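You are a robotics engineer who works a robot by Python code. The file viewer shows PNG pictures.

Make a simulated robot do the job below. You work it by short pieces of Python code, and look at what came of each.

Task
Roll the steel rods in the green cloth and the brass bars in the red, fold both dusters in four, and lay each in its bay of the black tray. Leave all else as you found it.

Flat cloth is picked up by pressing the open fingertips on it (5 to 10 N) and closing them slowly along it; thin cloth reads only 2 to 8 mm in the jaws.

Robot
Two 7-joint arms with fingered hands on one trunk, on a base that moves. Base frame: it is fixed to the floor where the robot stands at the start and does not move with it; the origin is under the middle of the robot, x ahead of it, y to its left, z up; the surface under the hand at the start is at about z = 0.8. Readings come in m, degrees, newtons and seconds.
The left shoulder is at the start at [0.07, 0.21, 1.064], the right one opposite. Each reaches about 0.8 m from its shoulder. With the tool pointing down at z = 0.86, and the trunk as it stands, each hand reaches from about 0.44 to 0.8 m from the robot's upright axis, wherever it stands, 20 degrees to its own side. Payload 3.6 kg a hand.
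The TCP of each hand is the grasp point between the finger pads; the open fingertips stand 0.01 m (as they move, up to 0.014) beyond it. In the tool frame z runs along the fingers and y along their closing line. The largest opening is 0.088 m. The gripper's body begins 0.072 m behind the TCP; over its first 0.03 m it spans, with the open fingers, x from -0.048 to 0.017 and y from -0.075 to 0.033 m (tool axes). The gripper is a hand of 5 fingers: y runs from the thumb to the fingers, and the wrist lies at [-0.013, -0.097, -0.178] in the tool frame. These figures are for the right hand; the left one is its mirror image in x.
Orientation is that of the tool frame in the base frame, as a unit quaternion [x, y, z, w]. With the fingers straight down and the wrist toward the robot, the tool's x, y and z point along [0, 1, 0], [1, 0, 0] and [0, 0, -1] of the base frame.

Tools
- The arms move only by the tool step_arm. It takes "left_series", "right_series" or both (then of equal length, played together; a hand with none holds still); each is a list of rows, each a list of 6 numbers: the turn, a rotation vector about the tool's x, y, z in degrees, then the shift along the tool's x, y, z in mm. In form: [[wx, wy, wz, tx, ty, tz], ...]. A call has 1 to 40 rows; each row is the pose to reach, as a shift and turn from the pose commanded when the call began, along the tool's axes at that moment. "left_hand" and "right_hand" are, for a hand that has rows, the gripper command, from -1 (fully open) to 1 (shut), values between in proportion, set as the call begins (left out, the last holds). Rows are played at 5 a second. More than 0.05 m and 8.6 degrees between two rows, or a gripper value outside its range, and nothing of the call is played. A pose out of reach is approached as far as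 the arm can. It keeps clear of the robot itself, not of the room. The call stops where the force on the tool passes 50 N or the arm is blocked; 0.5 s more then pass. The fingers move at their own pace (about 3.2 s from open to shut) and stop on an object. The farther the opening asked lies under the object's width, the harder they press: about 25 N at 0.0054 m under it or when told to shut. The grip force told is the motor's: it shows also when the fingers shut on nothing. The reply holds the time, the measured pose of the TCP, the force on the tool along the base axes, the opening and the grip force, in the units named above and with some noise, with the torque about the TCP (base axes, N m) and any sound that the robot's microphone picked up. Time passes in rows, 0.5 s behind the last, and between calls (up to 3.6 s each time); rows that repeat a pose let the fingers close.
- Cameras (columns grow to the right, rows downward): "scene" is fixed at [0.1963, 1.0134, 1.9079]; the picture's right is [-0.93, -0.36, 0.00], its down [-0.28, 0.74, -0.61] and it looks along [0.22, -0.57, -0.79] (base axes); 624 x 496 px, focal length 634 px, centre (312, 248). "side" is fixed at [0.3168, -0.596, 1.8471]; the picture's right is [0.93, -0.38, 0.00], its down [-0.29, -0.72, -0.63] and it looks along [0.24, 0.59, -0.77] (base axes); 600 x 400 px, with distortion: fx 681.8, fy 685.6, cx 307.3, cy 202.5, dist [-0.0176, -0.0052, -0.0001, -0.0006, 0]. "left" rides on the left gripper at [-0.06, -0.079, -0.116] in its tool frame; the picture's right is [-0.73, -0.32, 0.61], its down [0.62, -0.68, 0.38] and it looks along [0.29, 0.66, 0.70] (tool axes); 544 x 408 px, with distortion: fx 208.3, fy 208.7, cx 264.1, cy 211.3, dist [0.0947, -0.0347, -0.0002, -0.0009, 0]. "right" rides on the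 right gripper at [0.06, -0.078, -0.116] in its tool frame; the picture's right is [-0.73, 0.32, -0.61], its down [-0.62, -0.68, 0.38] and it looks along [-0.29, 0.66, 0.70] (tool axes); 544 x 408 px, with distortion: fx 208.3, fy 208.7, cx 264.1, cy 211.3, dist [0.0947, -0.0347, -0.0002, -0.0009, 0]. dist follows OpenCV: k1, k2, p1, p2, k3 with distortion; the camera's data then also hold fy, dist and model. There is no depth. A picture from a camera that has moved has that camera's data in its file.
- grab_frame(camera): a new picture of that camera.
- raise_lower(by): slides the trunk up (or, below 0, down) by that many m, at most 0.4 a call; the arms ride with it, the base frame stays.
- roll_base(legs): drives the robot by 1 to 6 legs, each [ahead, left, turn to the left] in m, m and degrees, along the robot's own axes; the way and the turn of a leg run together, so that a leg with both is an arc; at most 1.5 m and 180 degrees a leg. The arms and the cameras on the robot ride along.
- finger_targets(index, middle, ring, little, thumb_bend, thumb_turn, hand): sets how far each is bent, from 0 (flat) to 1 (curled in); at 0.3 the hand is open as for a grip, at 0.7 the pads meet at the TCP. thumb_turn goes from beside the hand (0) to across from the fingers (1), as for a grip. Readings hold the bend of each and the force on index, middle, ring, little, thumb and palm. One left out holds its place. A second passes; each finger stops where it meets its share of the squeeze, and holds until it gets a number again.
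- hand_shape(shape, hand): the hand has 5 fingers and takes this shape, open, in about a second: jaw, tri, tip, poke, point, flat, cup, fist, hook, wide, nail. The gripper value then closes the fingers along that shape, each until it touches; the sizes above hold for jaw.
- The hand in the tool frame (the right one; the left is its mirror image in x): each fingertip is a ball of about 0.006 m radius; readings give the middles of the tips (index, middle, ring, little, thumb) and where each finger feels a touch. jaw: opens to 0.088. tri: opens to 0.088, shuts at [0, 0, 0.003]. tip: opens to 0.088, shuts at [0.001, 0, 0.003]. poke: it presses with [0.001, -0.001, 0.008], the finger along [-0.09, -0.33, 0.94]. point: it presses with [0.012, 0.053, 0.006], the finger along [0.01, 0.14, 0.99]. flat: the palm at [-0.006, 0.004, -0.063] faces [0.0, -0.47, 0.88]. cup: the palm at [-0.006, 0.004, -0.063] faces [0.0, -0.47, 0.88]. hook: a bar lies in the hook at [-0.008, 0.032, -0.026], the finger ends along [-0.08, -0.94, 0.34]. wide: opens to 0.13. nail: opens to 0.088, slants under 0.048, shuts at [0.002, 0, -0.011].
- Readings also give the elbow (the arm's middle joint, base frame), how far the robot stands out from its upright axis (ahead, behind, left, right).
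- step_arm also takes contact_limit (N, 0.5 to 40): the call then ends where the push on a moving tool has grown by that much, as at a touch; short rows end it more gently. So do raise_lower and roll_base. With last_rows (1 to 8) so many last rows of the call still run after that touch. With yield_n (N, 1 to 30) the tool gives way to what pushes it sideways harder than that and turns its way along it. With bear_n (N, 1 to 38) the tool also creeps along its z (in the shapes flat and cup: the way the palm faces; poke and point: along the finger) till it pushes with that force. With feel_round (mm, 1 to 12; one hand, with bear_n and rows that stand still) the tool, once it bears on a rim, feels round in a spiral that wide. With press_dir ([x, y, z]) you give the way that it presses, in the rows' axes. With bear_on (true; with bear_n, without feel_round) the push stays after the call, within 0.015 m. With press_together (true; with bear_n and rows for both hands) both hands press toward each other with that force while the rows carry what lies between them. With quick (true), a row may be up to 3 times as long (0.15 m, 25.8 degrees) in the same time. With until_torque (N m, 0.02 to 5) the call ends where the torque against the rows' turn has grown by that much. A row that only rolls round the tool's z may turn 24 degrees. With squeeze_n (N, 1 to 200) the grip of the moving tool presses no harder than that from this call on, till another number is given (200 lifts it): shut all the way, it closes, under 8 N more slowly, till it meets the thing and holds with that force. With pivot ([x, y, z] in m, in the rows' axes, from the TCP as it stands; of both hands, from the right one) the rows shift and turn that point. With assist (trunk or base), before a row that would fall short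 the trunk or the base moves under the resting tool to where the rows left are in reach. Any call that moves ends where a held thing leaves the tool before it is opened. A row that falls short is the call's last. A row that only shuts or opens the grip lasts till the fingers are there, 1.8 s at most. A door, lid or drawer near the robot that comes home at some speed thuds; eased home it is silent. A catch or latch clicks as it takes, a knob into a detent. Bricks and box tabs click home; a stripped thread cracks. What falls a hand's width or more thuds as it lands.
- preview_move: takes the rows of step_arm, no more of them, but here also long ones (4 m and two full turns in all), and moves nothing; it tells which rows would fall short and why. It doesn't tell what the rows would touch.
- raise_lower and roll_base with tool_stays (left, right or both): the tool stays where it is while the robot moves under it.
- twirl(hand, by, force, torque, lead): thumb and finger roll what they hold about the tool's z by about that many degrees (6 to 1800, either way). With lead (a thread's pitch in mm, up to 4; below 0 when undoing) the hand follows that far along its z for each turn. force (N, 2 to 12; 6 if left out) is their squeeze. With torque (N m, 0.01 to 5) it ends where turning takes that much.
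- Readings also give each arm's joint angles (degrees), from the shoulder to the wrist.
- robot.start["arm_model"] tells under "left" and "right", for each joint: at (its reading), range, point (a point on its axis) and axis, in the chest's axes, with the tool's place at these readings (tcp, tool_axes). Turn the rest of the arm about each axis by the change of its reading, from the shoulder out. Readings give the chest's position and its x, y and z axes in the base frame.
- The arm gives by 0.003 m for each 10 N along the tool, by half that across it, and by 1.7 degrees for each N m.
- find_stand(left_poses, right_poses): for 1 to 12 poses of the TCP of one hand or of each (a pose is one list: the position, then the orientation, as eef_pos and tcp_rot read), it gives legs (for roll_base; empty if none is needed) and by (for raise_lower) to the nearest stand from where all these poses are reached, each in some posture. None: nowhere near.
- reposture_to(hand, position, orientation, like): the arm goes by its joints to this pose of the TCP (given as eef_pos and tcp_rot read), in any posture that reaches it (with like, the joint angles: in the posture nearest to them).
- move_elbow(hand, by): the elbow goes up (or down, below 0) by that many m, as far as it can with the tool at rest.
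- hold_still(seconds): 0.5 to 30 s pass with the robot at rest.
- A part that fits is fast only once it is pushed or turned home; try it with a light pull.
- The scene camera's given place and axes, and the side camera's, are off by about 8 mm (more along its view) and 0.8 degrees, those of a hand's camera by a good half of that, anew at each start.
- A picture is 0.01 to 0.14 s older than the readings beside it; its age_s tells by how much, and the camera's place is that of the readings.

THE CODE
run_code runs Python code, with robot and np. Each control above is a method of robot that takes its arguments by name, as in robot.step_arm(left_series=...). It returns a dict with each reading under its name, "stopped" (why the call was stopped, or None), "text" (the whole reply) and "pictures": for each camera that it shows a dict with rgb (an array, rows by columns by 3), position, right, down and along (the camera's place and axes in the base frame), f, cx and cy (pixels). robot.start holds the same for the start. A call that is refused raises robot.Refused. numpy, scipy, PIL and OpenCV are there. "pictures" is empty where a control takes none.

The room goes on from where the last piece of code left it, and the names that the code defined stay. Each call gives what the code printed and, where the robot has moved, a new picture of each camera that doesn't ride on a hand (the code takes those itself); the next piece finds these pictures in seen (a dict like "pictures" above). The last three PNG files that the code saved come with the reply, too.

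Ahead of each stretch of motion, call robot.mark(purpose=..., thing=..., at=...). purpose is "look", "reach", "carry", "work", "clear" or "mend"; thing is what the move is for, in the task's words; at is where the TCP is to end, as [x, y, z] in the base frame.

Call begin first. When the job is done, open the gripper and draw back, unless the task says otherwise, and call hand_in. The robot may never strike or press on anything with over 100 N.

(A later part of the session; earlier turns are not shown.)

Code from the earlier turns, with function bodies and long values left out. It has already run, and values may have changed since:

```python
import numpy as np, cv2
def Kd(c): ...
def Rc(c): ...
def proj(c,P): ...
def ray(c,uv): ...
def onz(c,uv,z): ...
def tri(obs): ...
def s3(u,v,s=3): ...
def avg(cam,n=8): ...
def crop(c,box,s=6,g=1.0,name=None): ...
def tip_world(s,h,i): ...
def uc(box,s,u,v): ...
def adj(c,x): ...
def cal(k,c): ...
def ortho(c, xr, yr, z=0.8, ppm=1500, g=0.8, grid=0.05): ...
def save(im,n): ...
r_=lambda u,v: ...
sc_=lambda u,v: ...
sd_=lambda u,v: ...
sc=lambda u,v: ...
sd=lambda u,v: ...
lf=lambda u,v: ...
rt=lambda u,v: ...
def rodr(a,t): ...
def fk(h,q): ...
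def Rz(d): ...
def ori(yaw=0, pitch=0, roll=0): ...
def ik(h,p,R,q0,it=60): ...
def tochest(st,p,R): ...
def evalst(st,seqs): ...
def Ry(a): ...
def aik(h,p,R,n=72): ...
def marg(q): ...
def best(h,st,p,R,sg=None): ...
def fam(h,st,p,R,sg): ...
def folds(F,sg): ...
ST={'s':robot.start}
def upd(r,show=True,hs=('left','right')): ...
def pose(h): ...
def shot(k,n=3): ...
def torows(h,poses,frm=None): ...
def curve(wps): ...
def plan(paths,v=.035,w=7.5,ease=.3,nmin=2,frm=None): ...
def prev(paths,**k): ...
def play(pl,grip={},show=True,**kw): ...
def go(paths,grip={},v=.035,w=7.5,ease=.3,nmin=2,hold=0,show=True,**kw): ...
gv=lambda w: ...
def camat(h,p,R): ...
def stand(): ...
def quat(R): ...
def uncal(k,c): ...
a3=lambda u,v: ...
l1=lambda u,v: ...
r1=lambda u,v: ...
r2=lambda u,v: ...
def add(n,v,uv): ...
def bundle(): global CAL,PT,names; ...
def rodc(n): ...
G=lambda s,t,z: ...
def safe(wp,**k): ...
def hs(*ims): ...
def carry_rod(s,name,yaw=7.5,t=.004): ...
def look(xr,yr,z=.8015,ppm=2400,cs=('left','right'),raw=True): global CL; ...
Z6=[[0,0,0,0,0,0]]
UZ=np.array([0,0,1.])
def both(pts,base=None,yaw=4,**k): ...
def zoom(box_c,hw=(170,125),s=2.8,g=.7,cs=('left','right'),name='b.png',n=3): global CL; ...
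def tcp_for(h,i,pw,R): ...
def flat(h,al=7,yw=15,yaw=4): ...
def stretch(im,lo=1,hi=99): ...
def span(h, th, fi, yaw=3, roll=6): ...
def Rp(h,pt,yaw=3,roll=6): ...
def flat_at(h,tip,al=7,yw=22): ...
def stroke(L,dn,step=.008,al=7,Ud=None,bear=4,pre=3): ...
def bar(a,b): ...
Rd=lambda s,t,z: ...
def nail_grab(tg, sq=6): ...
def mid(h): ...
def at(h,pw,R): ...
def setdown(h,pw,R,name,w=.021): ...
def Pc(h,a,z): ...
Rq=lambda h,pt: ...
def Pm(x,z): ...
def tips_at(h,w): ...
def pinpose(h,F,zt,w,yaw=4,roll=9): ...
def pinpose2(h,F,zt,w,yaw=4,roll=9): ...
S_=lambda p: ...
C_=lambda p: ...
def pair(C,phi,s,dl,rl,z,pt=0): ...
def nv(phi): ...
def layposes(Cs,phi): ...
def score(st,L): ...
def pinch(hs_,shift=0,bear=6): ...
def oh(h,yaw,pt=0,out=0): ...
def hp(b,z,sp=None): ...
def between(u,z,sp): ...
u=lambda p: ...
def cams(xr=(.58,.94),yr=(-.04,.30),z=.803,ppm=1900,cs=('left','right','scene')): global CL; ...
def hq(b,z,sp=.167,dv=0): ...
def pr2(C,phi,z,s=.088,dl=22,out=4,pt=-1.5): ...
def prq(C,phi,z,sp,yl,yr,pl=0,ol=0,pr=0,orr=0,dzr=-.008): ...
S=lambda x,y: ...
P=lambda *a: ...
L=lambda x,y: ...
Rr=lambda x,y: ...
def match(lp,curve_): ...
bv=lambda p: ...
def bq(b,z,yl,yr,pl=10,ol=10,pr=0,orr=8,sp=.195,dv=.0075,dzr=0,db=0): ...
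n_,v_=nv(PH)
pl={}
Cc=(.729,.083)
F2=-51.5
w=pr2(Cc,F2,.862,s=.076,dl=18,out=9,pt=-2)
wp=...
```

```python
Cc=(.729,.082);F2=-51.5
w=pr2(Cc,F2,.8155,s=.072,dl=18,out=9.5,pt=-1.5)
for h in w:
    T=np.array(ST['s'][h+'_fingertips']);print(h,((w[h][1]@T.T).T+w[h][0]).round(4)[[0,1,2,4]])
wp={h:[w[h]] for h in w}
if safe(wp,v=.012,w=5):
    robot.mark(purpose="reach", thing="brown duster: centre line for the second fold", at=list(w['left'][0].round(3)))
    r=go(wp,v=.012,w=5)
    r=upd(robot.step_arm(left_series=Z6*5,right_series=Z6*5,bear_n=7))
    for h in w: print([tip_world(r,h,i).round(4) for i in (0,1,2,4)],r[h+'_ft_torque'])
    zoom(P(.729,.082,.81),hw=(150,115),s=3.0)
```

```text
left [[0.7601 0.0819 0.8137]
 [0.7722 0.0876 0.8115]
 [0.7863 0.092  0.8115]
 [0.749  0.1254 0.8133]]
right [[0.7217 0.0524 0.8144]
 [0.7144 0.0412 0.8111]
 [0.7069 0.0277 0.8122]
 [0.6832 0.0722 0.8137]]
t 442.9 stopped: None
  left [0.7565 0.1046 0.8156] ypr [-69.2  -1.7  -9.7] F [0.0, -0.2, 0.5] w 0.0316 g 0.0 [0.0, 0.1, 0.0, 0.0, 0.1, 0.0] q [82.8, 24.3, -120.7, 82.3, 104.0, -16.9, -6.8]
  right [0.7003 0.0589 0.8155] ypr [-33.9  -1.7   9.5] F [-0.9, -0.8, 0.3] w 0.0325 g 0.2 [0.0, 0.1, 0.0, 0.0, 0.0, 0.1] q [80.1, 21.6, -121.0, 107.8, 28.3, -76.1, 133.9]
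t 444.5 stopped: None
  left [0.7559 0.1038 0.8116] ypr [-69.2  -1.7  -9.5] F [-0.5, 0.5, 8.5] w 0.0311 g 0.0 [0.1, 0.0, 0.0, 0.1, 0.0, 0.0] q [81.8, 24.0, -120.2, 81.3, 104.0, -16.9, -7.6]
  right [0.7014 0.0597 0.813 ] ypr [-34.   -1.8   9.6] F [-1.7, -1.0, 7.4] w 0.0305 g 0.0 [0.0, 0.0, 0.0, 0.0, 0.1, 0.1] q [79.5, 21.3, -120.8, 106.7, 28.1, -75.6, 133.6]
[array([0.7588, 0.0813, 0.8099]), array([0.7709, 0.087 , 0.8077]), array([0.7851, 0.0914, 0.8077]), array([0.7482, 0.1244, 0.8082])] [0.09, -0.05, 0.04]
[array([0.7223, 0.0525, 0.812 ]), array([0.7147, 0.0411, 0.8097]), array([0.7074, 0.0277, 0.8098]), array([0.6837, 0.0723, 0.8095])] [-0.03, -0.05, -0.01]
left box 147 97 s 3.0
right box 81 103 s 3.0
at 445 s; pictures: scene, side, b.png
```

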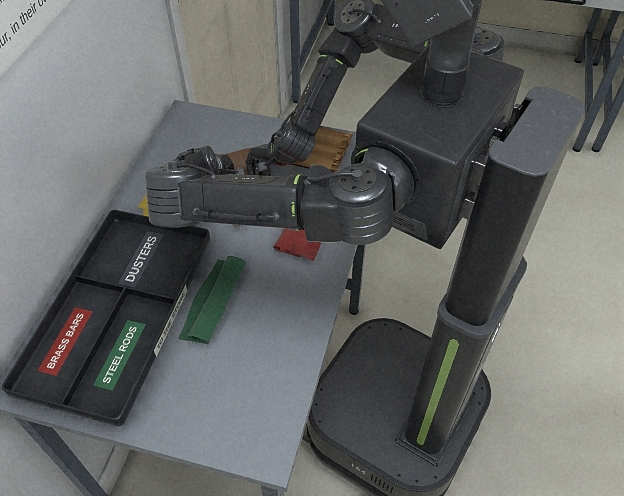

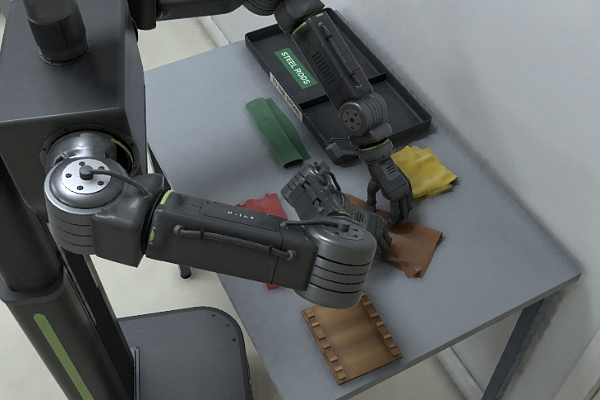

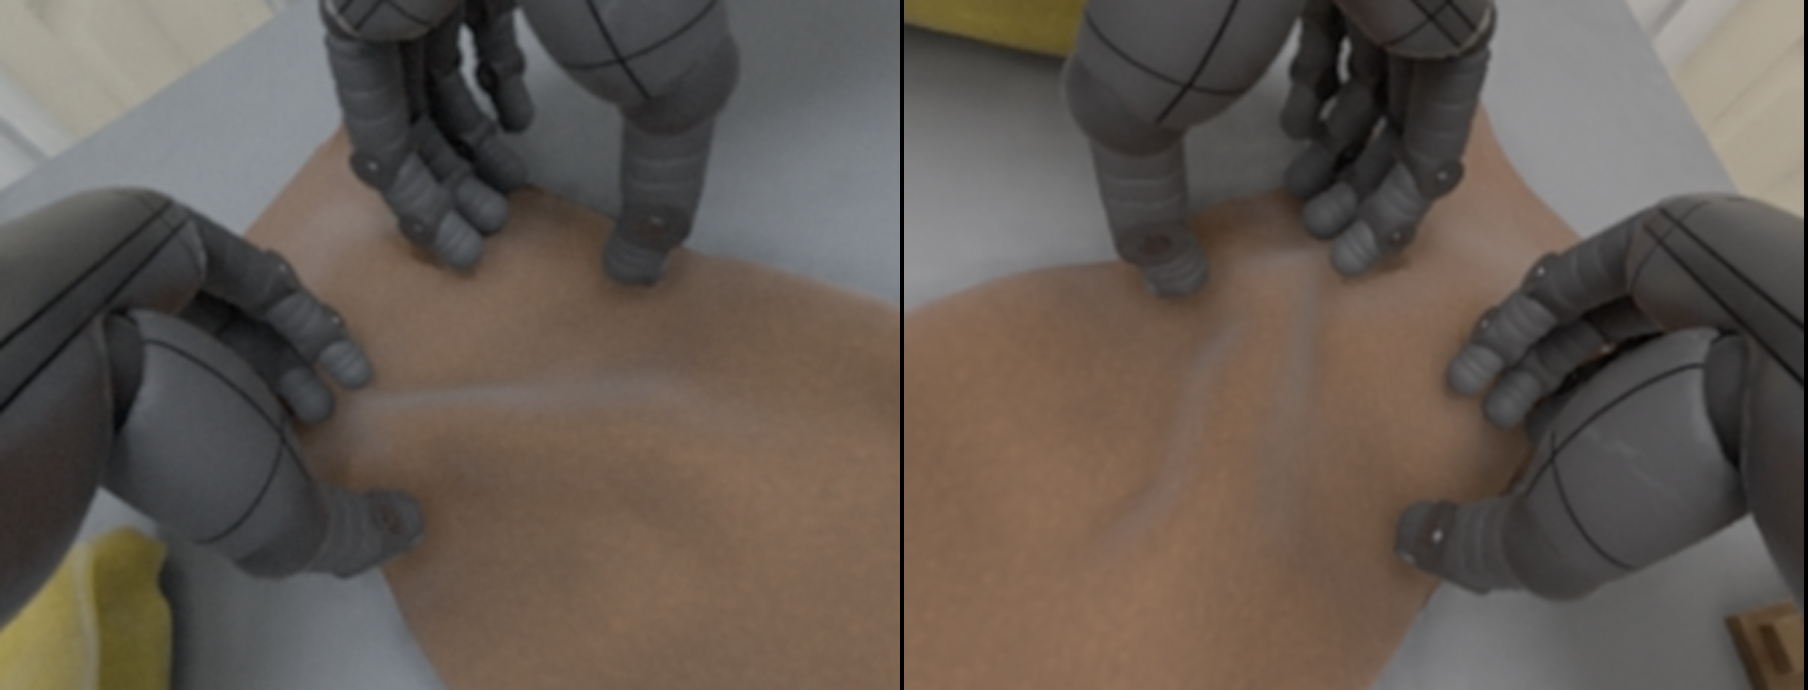

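```python
robot.mark(purpose="work", thing="brown duster: pinch the centre line", at=[.756,.104,.812])
r=upd(robot.step_arm(left_series=[[1.0,0,0,0,0,0]]*11,right_series=[[1.0,0,0,0,0,0]]*11,left_hand=1,right_hand=1,bear_n=7,squeeze_n=7))
print(r['left_fingertips'],r['right_fingertips'])
zoom(P(.729,.082,.81),hw=(150,115),s=3.0)
```

```text
t 447.0 stopped: None
  left [0.7551 0.1031 0.8118] ypr [-69.6  -0.6  -9.4] F [-1.7, -2.0, 7.3] w 0.0 g 7.0 [0.2, 0.0, 0.0, 0.0, 0.1, 0.1] q [82.2, 23.3, -120.4, 81.0, 104.0, -18.3, -7.2]
  right [0.702  0.0602 0.8134] ypr [-33.9  -0.8   9.8] F [1.3, 1.2, 6.6] w 0.0 g 6.7 [0.1, 0.0, 0.0, 0.1, 0.0, 0.0] q [79.6, 21.7, -120.4, 106.7, 28.9, -74.8, 133.1]
[[-0.0044, 0.0066, 0.0033], [0.0086, 0.0067, 0.0026], [0.0234, -0.0021, -0.0007], [0.0359, 0.0011, -0.0096], [-0.0006, -0.005, 0.0042]] [[0.0047, 0.0055, 0.004], [-0.0088, 0.0058, 0.0032], [-0.0233, -0.0022, 0.0], [-0.0363, -0.0007, -0.0101], [0.0009, -0.0079, 0.0045]]
left box 145 98 s 3.0
right box 82 104 s 3.0
at 447 s; pictures: scene, side, b.png
```

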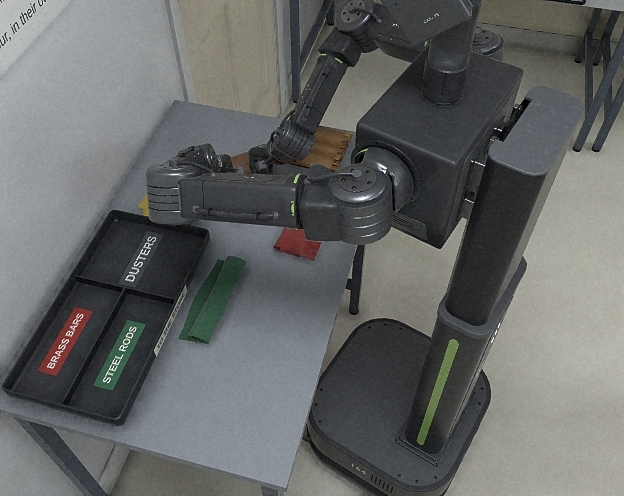

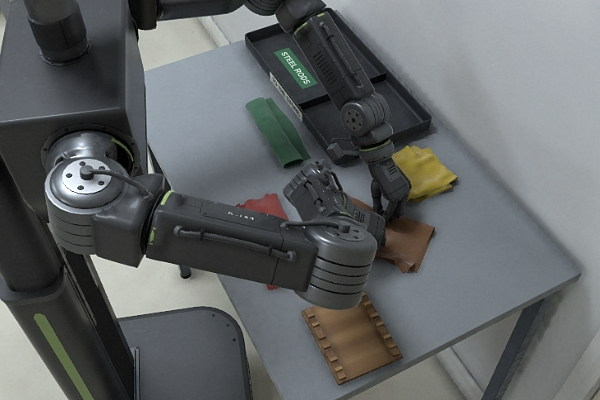

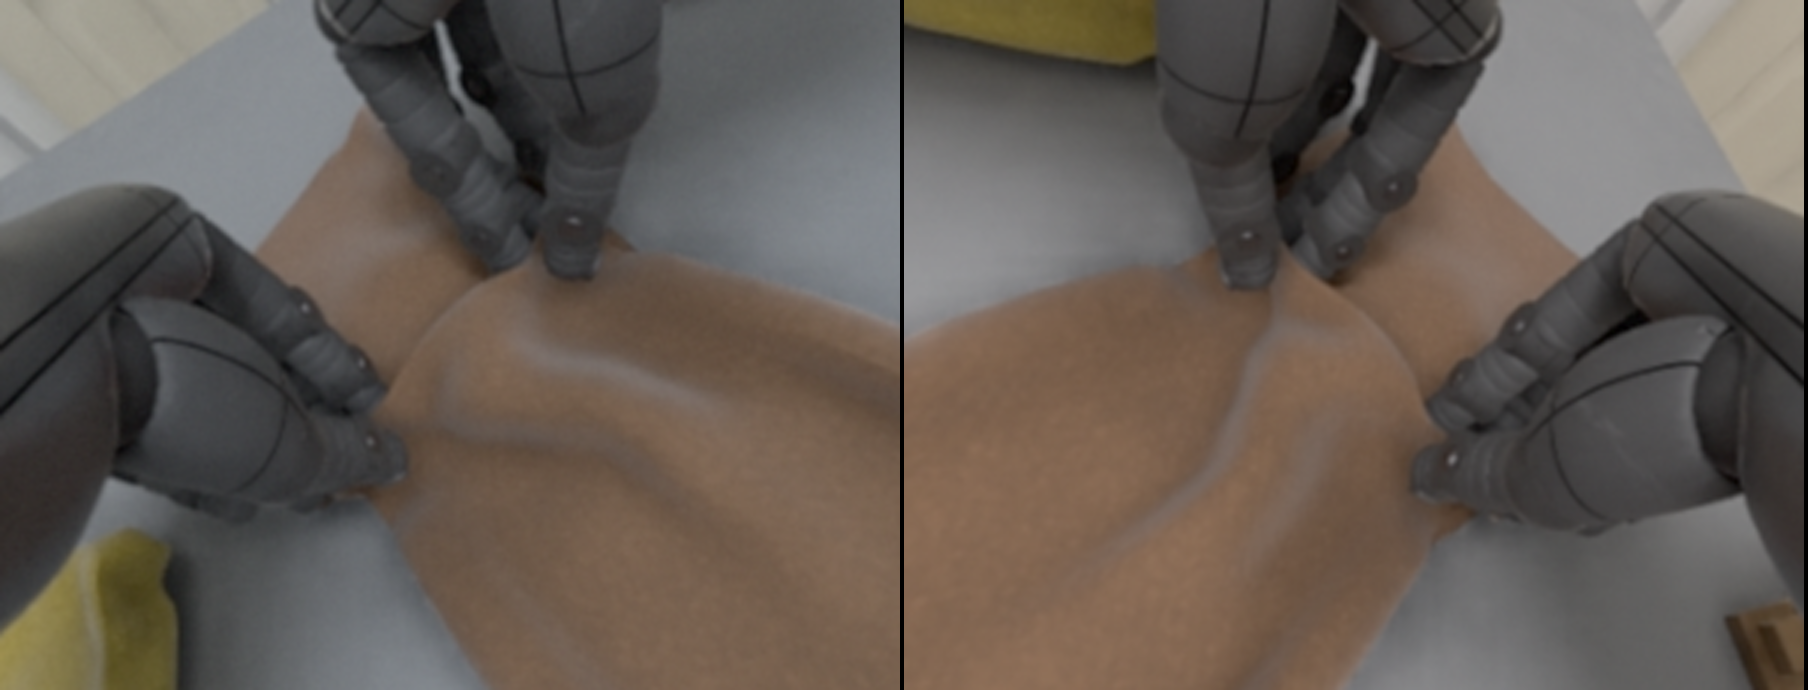

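```python
w=pr2(Cc,F2,.875,s=.069,dl=18,out=9.5,pt=-.5)
wp={h:[w[h]] for h in w}
if safe(wp,v=.011,w=5):
    robot.mark(purpose="work", thing="brown duster: second fold, lift the centre line", at=[.74,.12,.99])
    r=go(wp,grip={'left':1,'right':1},v=.011,w=5,squeeze_n=10)
    CL={k:shot(k,3) for k in ('left','right','side','scene')}
    save(hs(*[crop(CL[k],(0,0,544,408),1.75,.75) for k in('left','right')]),'b.png')
    save(hs(crop(CL['side'],(300,140,480,320),4.5,.75),crop(CL['scene'],(170,110,330,270),5,.75)),'a.png')
```

```text
t 449.1 stopped: None
  left [0.7564 0.104  0.8721] ypr [-69.6  -0.5  -9.5] F [-2.1, -0.5, -0.3] w 0.0 g 10.0 [0.0, 0.0, 0.0, 0.0, 0.0, 0.0] q [91.1, 26.3, -120.4, 89.1, 102.9, -22.1, -0.6]
  right [0.7013 0.0608 0.8723] ypr [-33.6  -0.3   9.3] F [0.4, 0.4, -0.5] w 0.0 g 9.5 [0.1, 0.0, 0.0, 0.1, 0.1, 0.0] q [93.1, 21.2, -123.5, 114.4, 39.5, -74.6, 135.2]
at 449 s; pictures: scene, side, b.png, a.png
```

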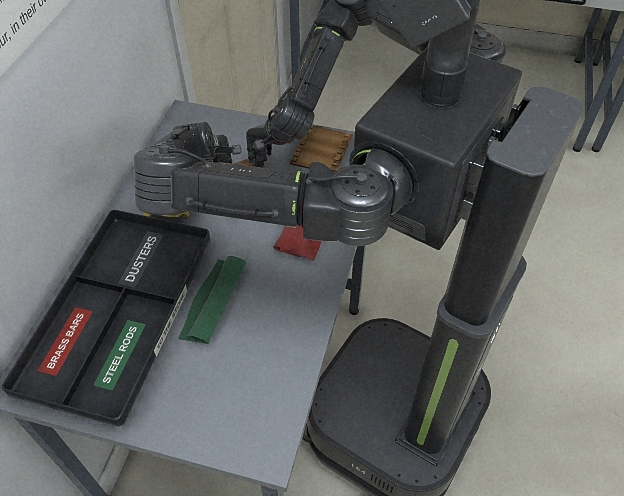

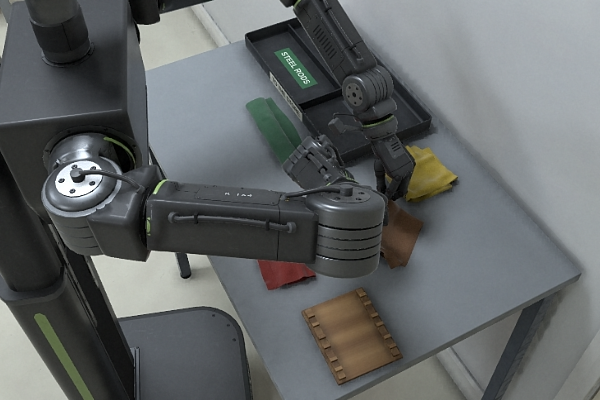

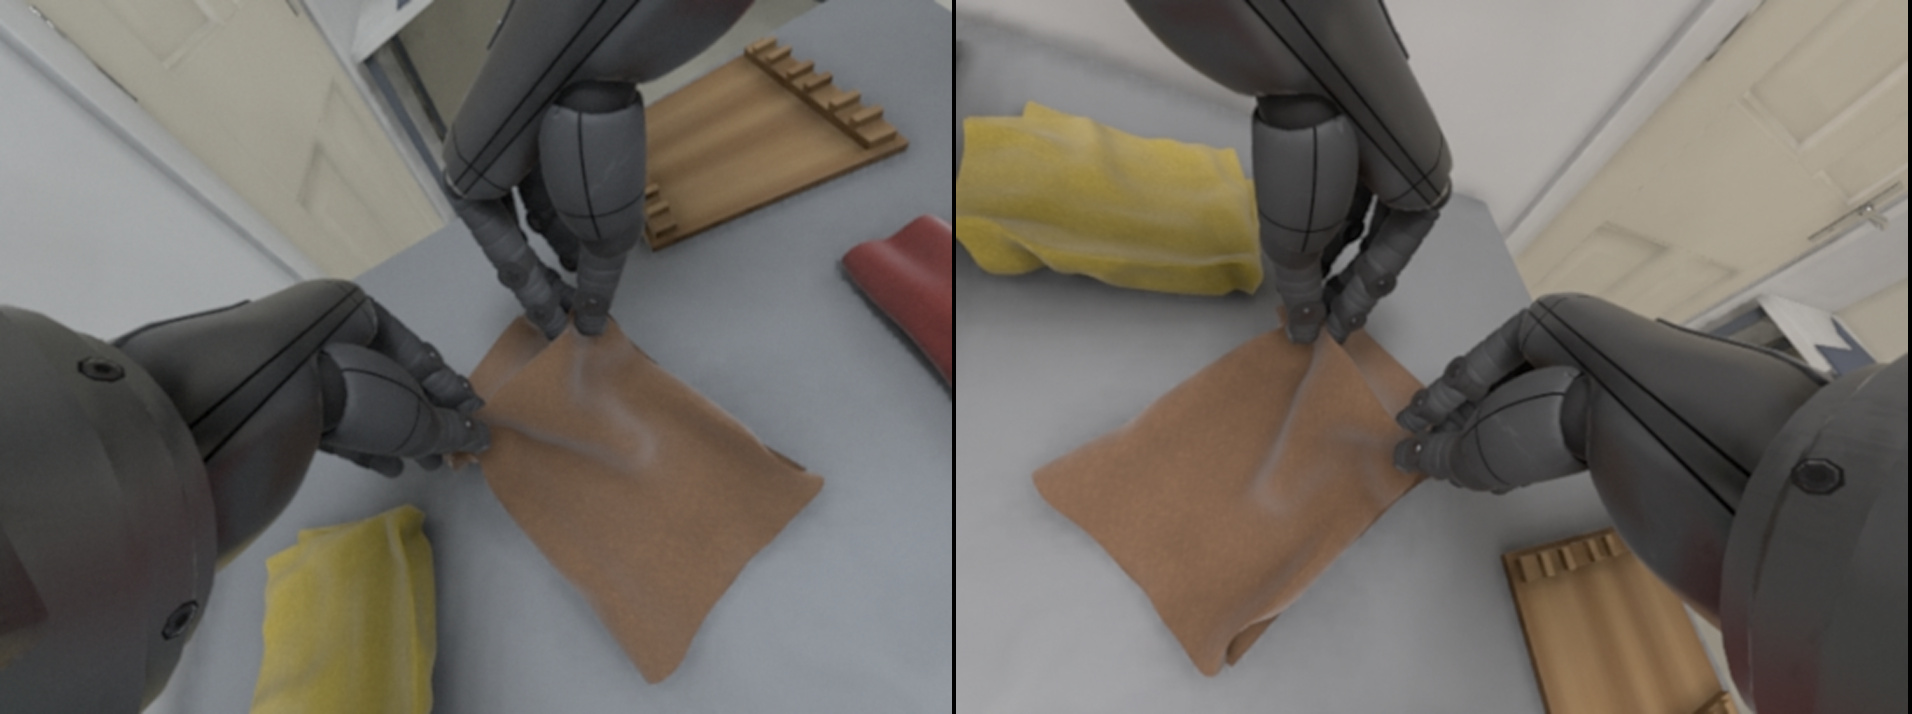

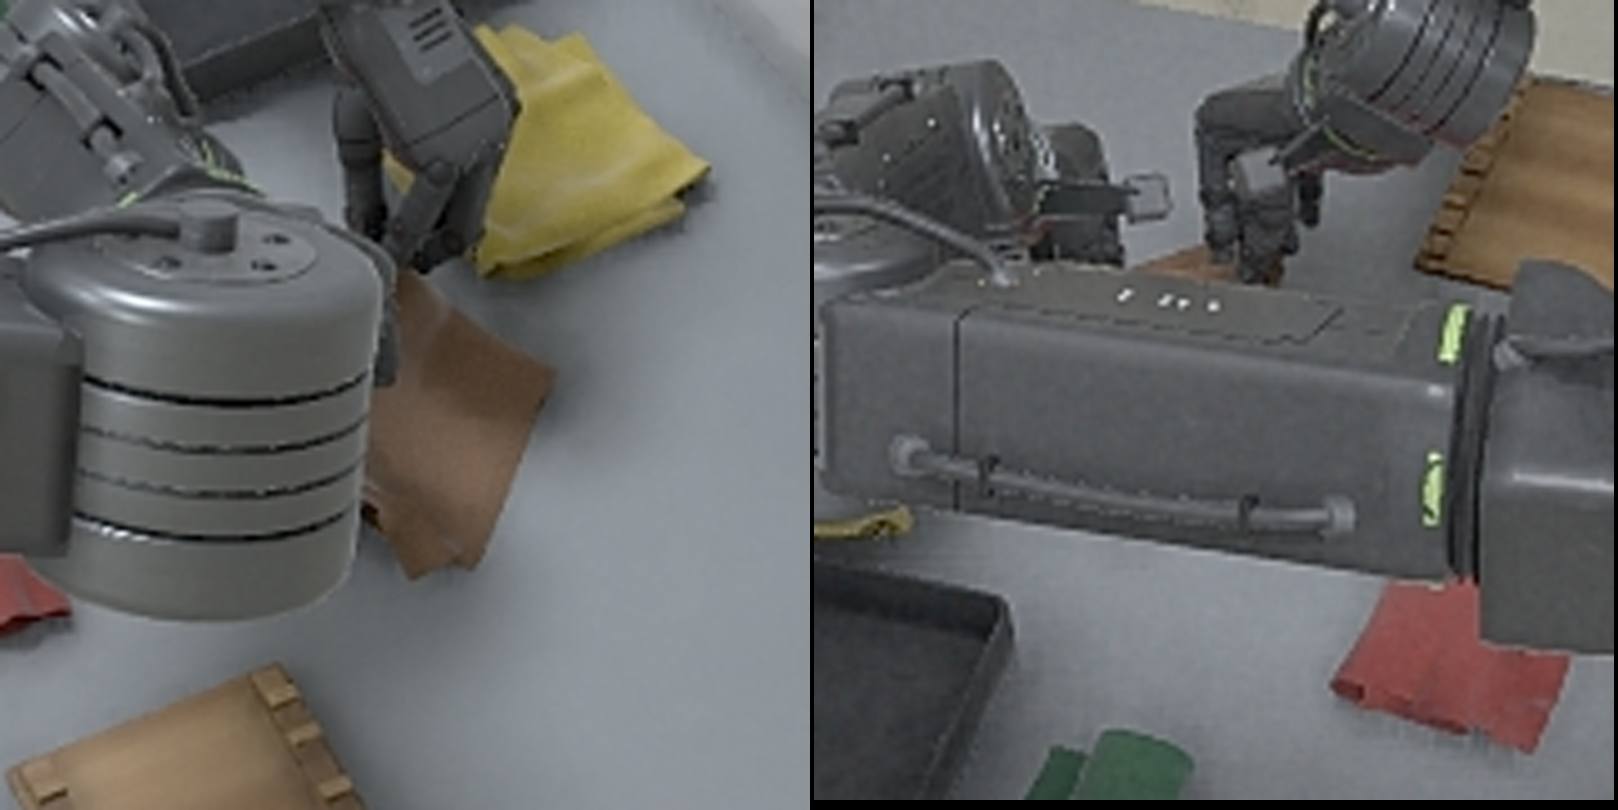

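```python
W=[pr2((.731,.083),-50,.935,s=.069,dl=18,out=9.5,pt=0),pr2((.78,.098),-33,.985,s=.069,dl=18,out=9.5,pt=0),pr2((.865,.12),-8.5,.995,s=.069,dl=18,out=9.5,pt=-3)]
wp={h:[w[h] for w in W] for h in('left','right')}
for x,z,pt in[(.88,.95,-5),(.757,.83,0),(.757,.83,-10),(.95,.95,-15),(.84,.835,-15)]:
    w=pr2((x,.385),4.5,z,s=.069,dl=18,out=9.5,pt=pt);print(x,z,[(h,fam(h,(.24,.34,0,.14),*w[h],-1)[0]) for h in w])
w=pr2((.825,.18),4,.815,s=.076,dl=18,out=9.5,pt=0);print('yellow',[(h,fam(h,(.24,.34,0,.14),*w[h],-1)[0]) for h in w])
if safe(wp,v=.018,w=6):
    robot.mark(purpose="carry", thing="brown duster to the DUSTERS bay", at=[.757,.42,.83])
    r=go(wp,v=.018,w=6)
    CL={k:shot(k,3) for k in ('left','right','side','scene')}
    save(hs(*[crop(CL[k],(0,0,544,408),1.75,.75) for k in('left','right')]),'b.png')
    save(hs(crop(CL['side'],(320,70,500,250),4.5,.75),crop(CL['scene'],(90,70,250,230),5,.75)),'a.png')
```

```text
0.88 0.95 [('left', 41), ('right', 40)]
0.757 0.83 [('left', 36), ('right', 36)]
0.757 0.83 [('left', 35), ('right', 36)]
0.95 0.95 [('left', 48), ('right', 35)]
0.84 0.835 [('left', 43), ('right', 46)]
yellow [('left', 22), ('right', 51)]
t 453.2 stopped: None
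  left [0.8698 0.1548 0.9951] ypr [-25.6  -3.1  -9.4] F [-0.3, -2.3, -0.1] w 0.0 g 10.5 [0.0, 0.0, 0.0, 0.0, 0.0, 0.0] q [107.3, 31.1, -122.1, 91.3, 71.9, -34.8, 65.3]
  right [0.8607 0.0865 0.995 ] ypr [ 9.  -2.8  9.6] F [-0.5, 2.4, -0.6] w 0.0 g 10.3 [0.1, 0.1, 0.0, 0.0, 0.1, 0.0] q [102.2, 17.9, -116.0, 79.8, 79.8, -35.0, 54.6]
at 453 s; pictures: scene, side, b.png, a.png
```

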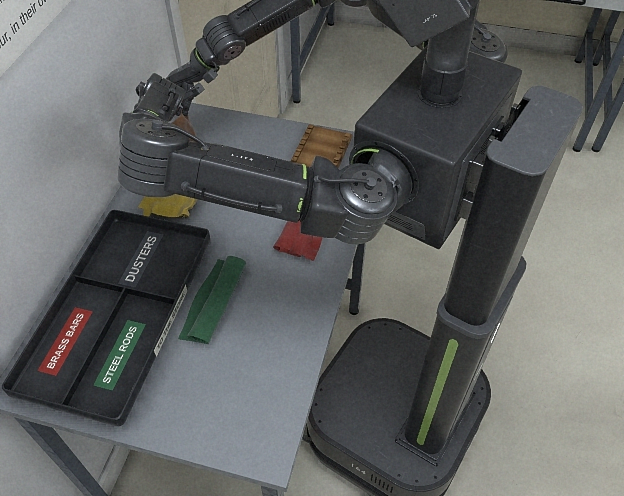

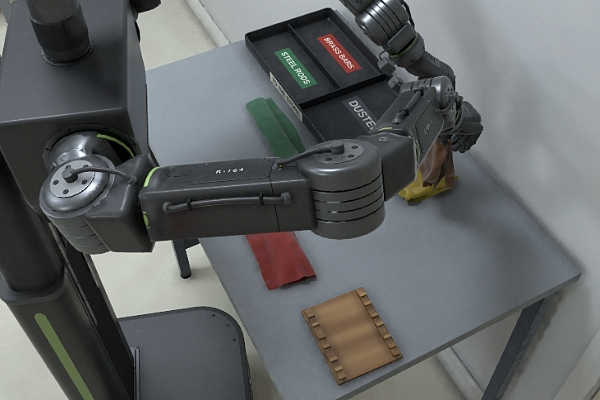

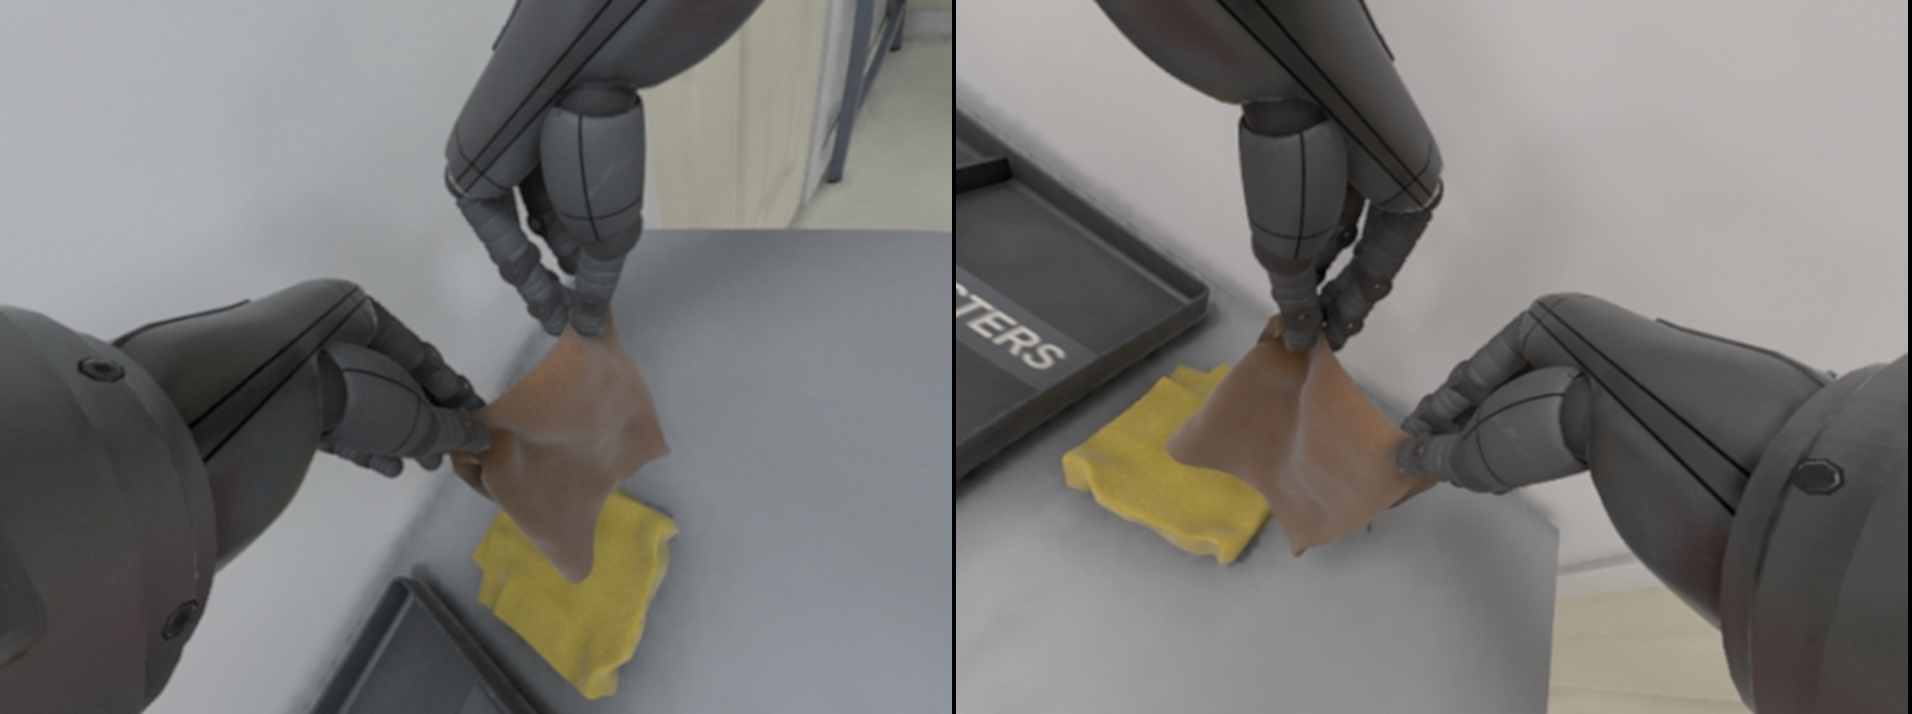

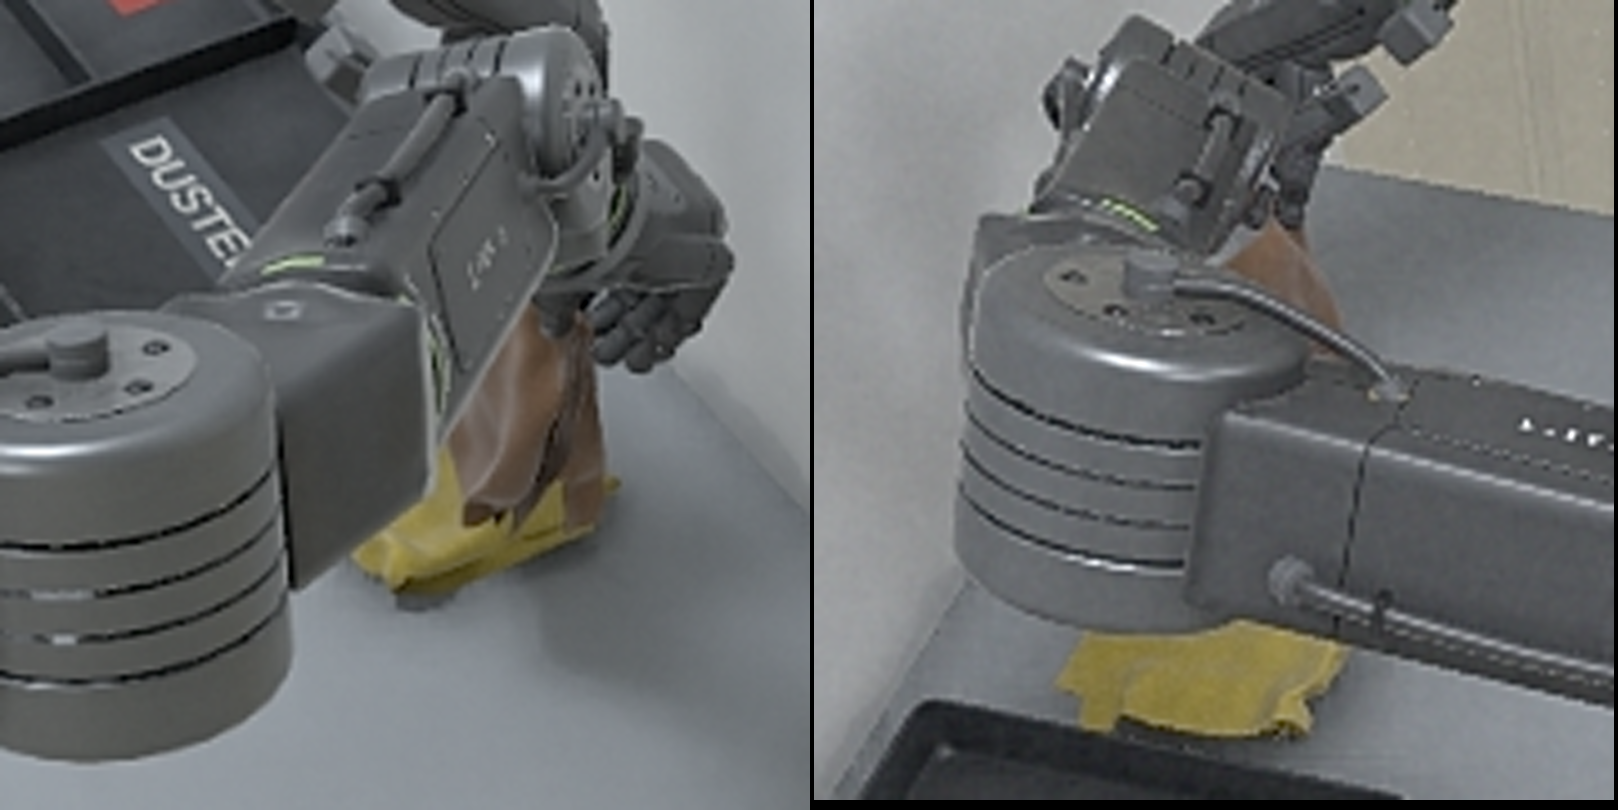

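```python
r=upd(robot.roll_base(legs=[[-.014,.125,13]]))
print(stand())
cams((.68,1.0),(.22,.52),z=.835,ppm=2000,cs=('left','right','scene'))
```

```text
t 455.3 stopped: None
  left [0.8661 0.4187 0.9946] ypr [-12.6  -2.8  -9.3] F [-0.2, -1.7, -0.2] w 0.0 g 10.3 [0.0, 0.0, 0.0, 0.1, 0.0, 0.0] q [107.2, 31.0, -122.1, 91.1, 71.9, -34.8, 65.2]
  right [0.8724 0.3507 0.9945] ypr [22.1 -2.9  9.4] F [-0.7, 2.0, 0.2] w 0.0 g 10.6 [0.0, 0.0, 0.1, 0.1, 0.0, 0.0] q [102.2, 17.7, -116.1, 79.8, 79.4, -35.1, 54.8]
(0.2425, 0.3326, 0.3, 0.13859999999999983)
at 455 s; pictures: scene, side, a.png, b.png
```

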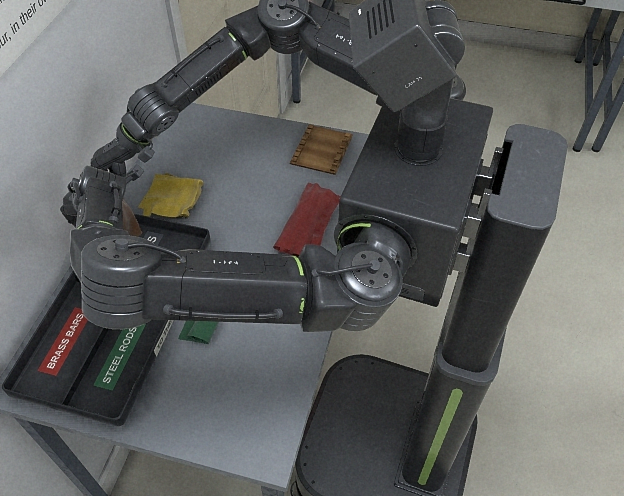

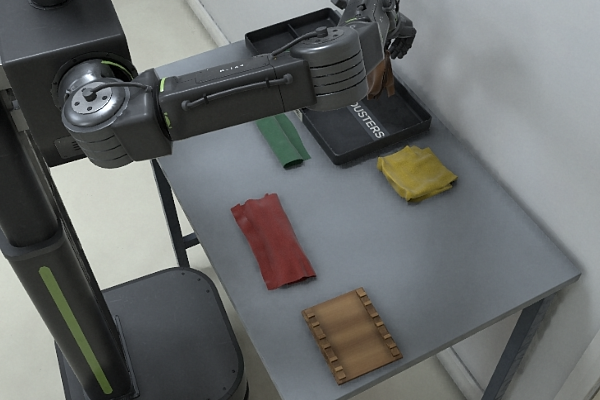

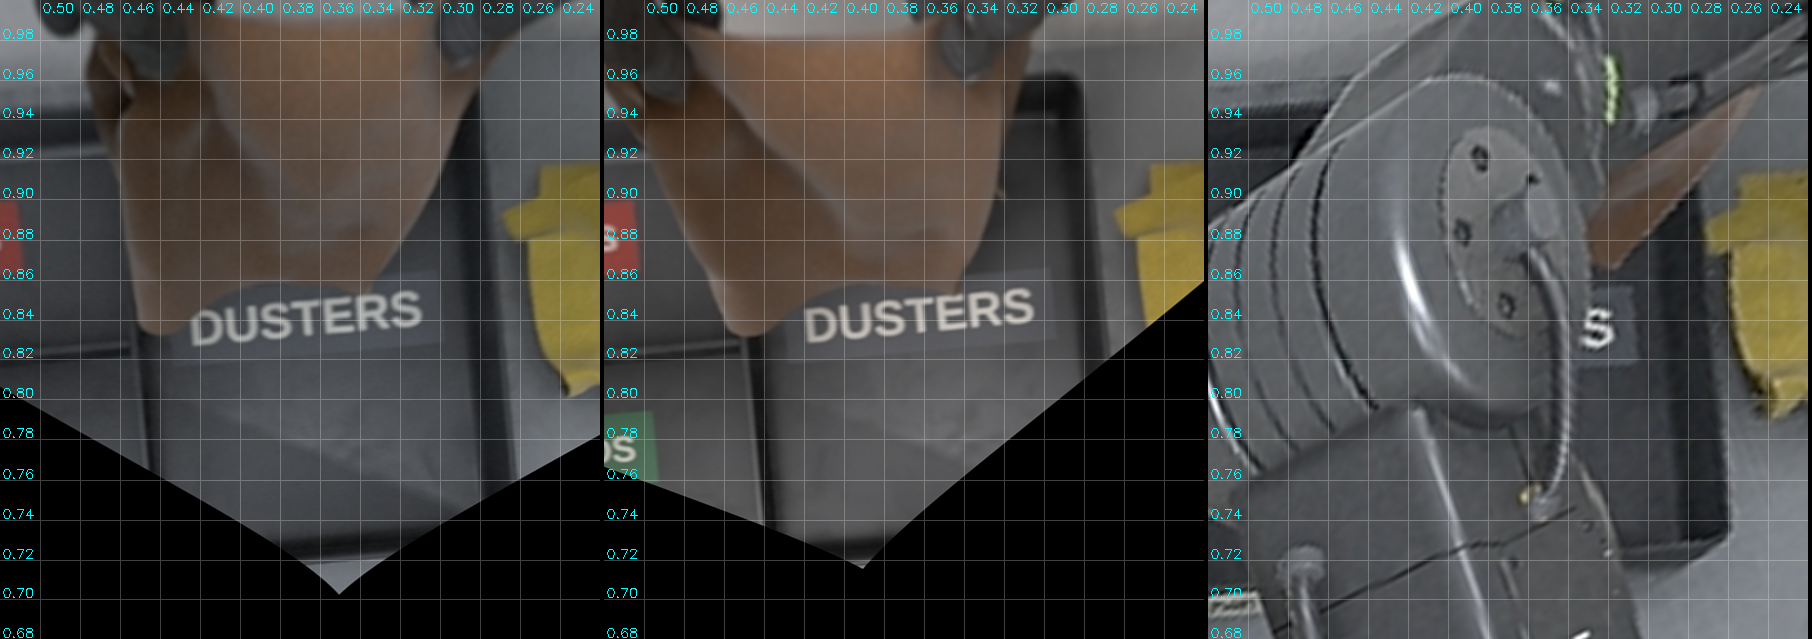

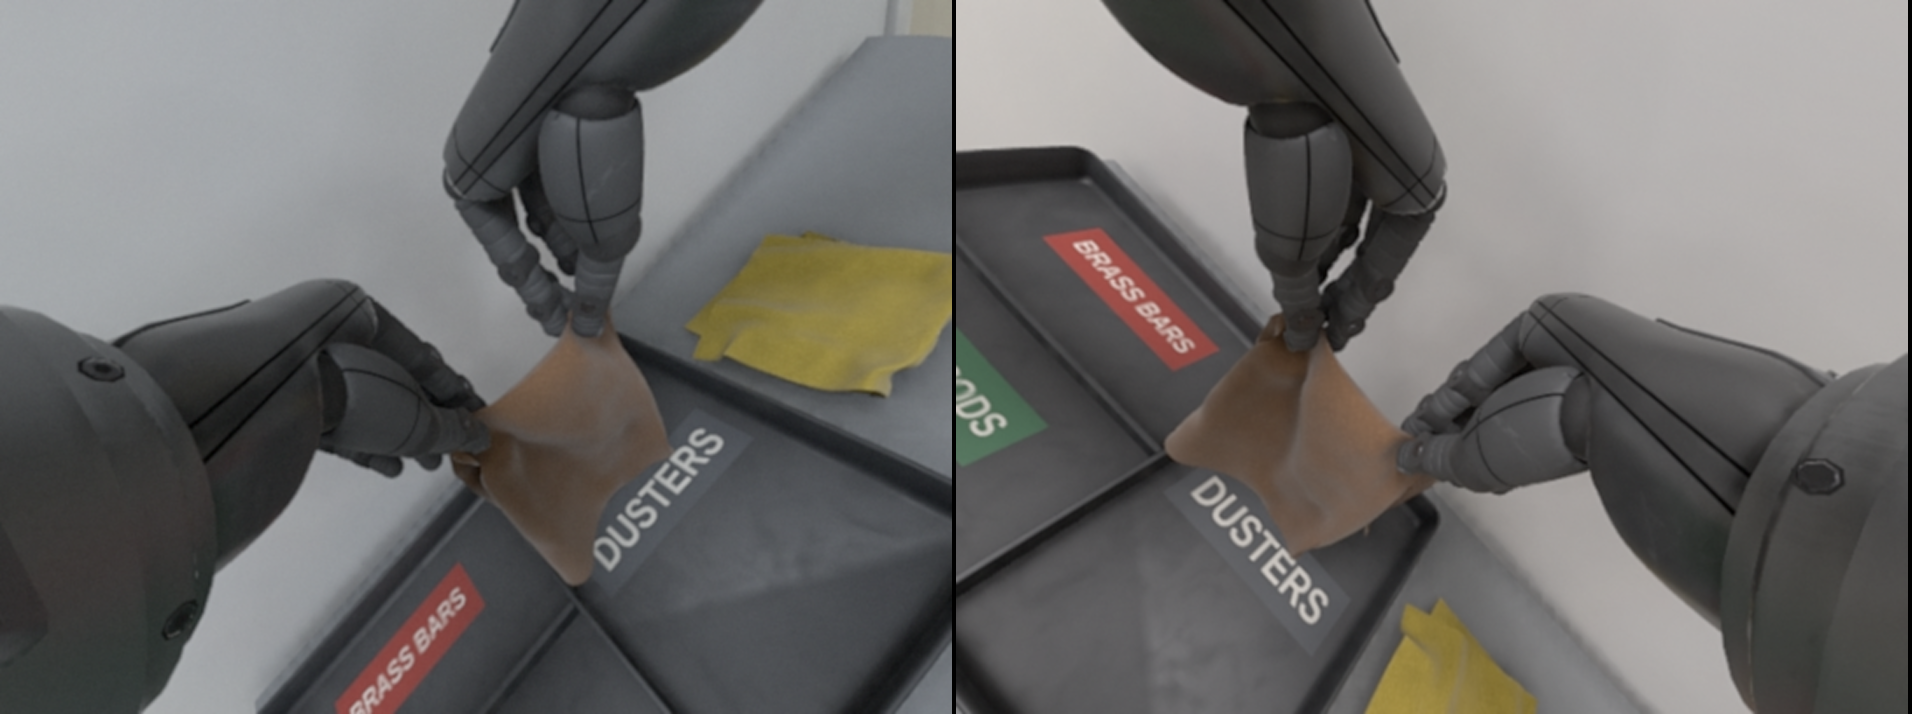

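```python
T2=lambda l,rr:tri([(CL['left'],u(l)),(CL['right'],u((rr[0]-956,rr[1])))])
print('nearL',T2((580,582),(1168,447)));print('nearR',T2((670,450),(1298,555)))
print('label DUSTERS corner',T2((753,440),(1312,655)),T2((700,408),(1350,610)))
print('yellow',T2((688,327),(1442,600)),T2((695,358),(1403,605)))
CL={k:shot(k,3) for k in ('left','right','side','scene')}
save(hs(crop(CL['side'],(330,20,450,140),7,.75),crop(CL['scene'],(70,170,190,290),7,.75)),'a.png')
```

```text
nearL (array([0.8233, 0.4361, 0.8816]), [array([-0.8, -0.8]), array([-0.9,  0.7])])
nearR (array([0.8446, 0.3447, 0.872 ]), [array([-0.9, -0.6]), array([-0.7,  0.9])])
label DUSTERS corner (array([0.8397, 0.2826, 0.7878]), [array([-1. , -0.5]), array([-0.7,  1. ])]) (array([0.8798, 0.2808, 0.7818]), [array([0.8, 0.4]), array([ 0.5, -0.8])])
yellow (array([0.9312, 0.2324, 0.8048]), [array([-0.8, -0.5]), array([-0.6,  0.9])]) (array([0.8996, 0.2601, 0.8164]), [array([0., 0.]), array([ 0., -0.])])
at 455 s; pictures: a.png
```

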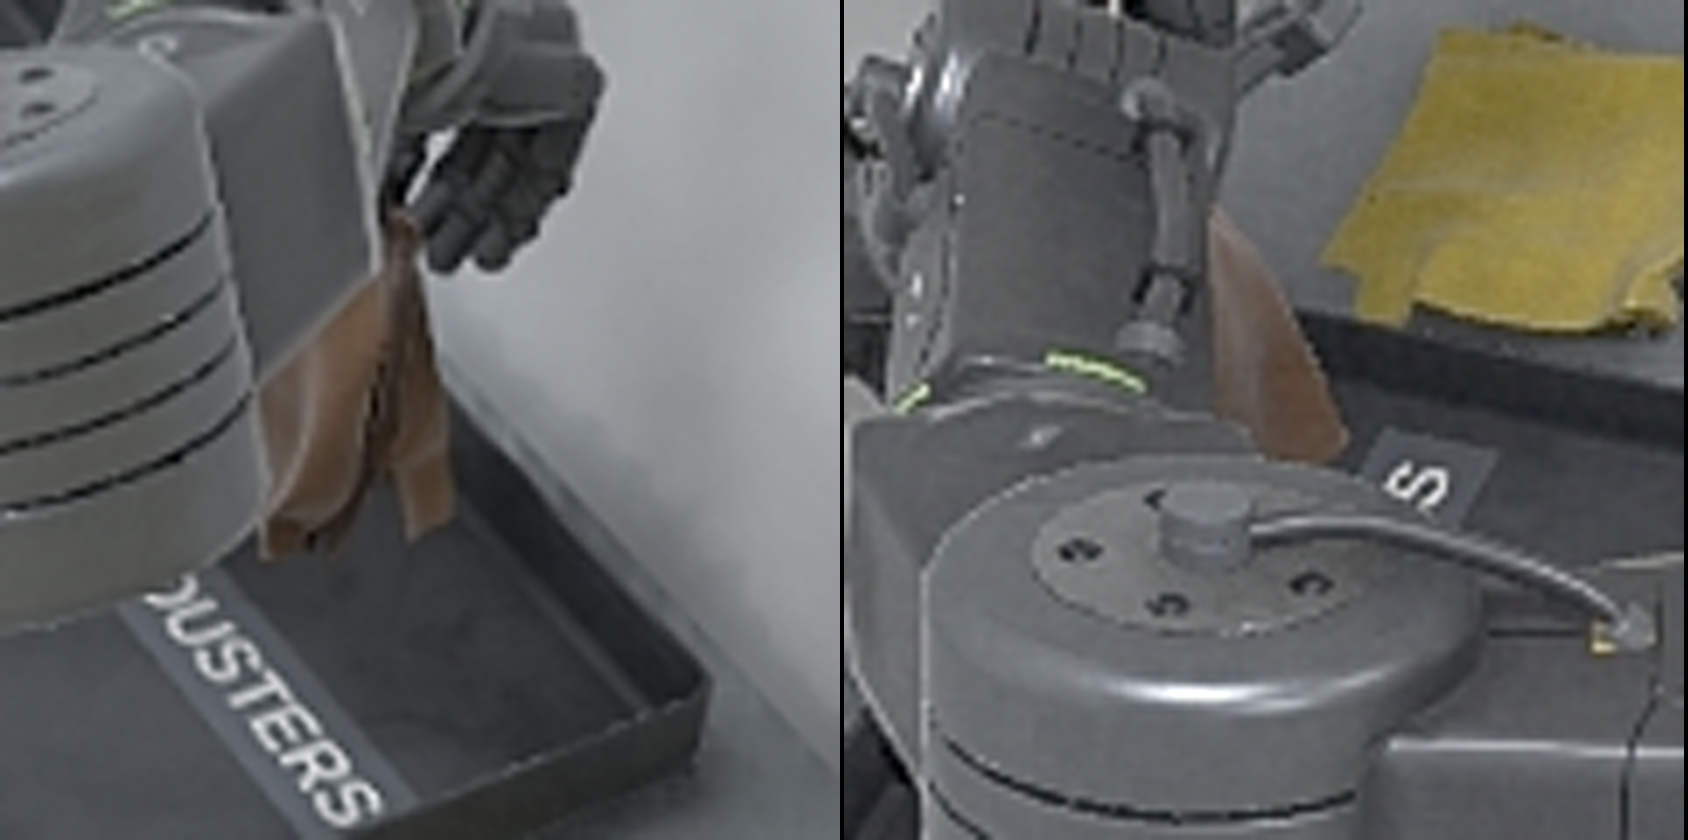

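```python
yb=lambda x:.372+(x-.80)*.087
def lp(x,z,pt,y=None,s=.069): return pr2((x,yb(x) if y is None else y),5,z,s=s,dl=18,out=9.5,pt=pt)
W=[lp(.89,.975,-14),lp(.905,.94,-24)]
wp={h:[w[h] for w in W] for h in('left','right')}
def views(sb=(320,20,450,150),cb=(70,170,200,300),s=6.5):
    global CL
    CL={k:shot(k,3) for k in ('left','right','side','scene')}
    save(hs(*[crop(CL[k],(0,0,544,408),1.75,.75) for k in('left','right')]),'b.png')
    save(hs(crop(CL['side'],sb,s,.75),crop(CL['scene'],cb,s,.75)),'a.png')
if safe(wp,v=.012,w=5):
    robot.mark(purpose="carry", thing="brown duster into the DUSTERS bay", at=[.757,.40,.833])
    r=go(wp,v=.012,w=5)
    views()
```

```text
t 457.5 stopped: None
  left [0.9016 0.4157 0.9404] ypr [ -8.6 -23.9 -10.4] F [0.3, -1.3, 0.7] w 0.0 g 10.2 [0.0, 0.1, 0.1, 0.1, 0.0, 0.0] q [85.6, 34.3, -109.6, 90.8, 13.9, -36.4, 100.0]
  right [0.9076 0.3469 0.9403] ypr [ 18.9 -23.6  10.3] F [-1.2, 0.8, 0.9] w 0.0 g 10.1 [0.0, 0.0, 0.0, 0.0, 0.0, 0.1] q [82.6, 22.9, -105.1, 80.7, 20.3, -30.2, 89.2]
at 458 s; pictures: scene, side, b.png, a.png
```

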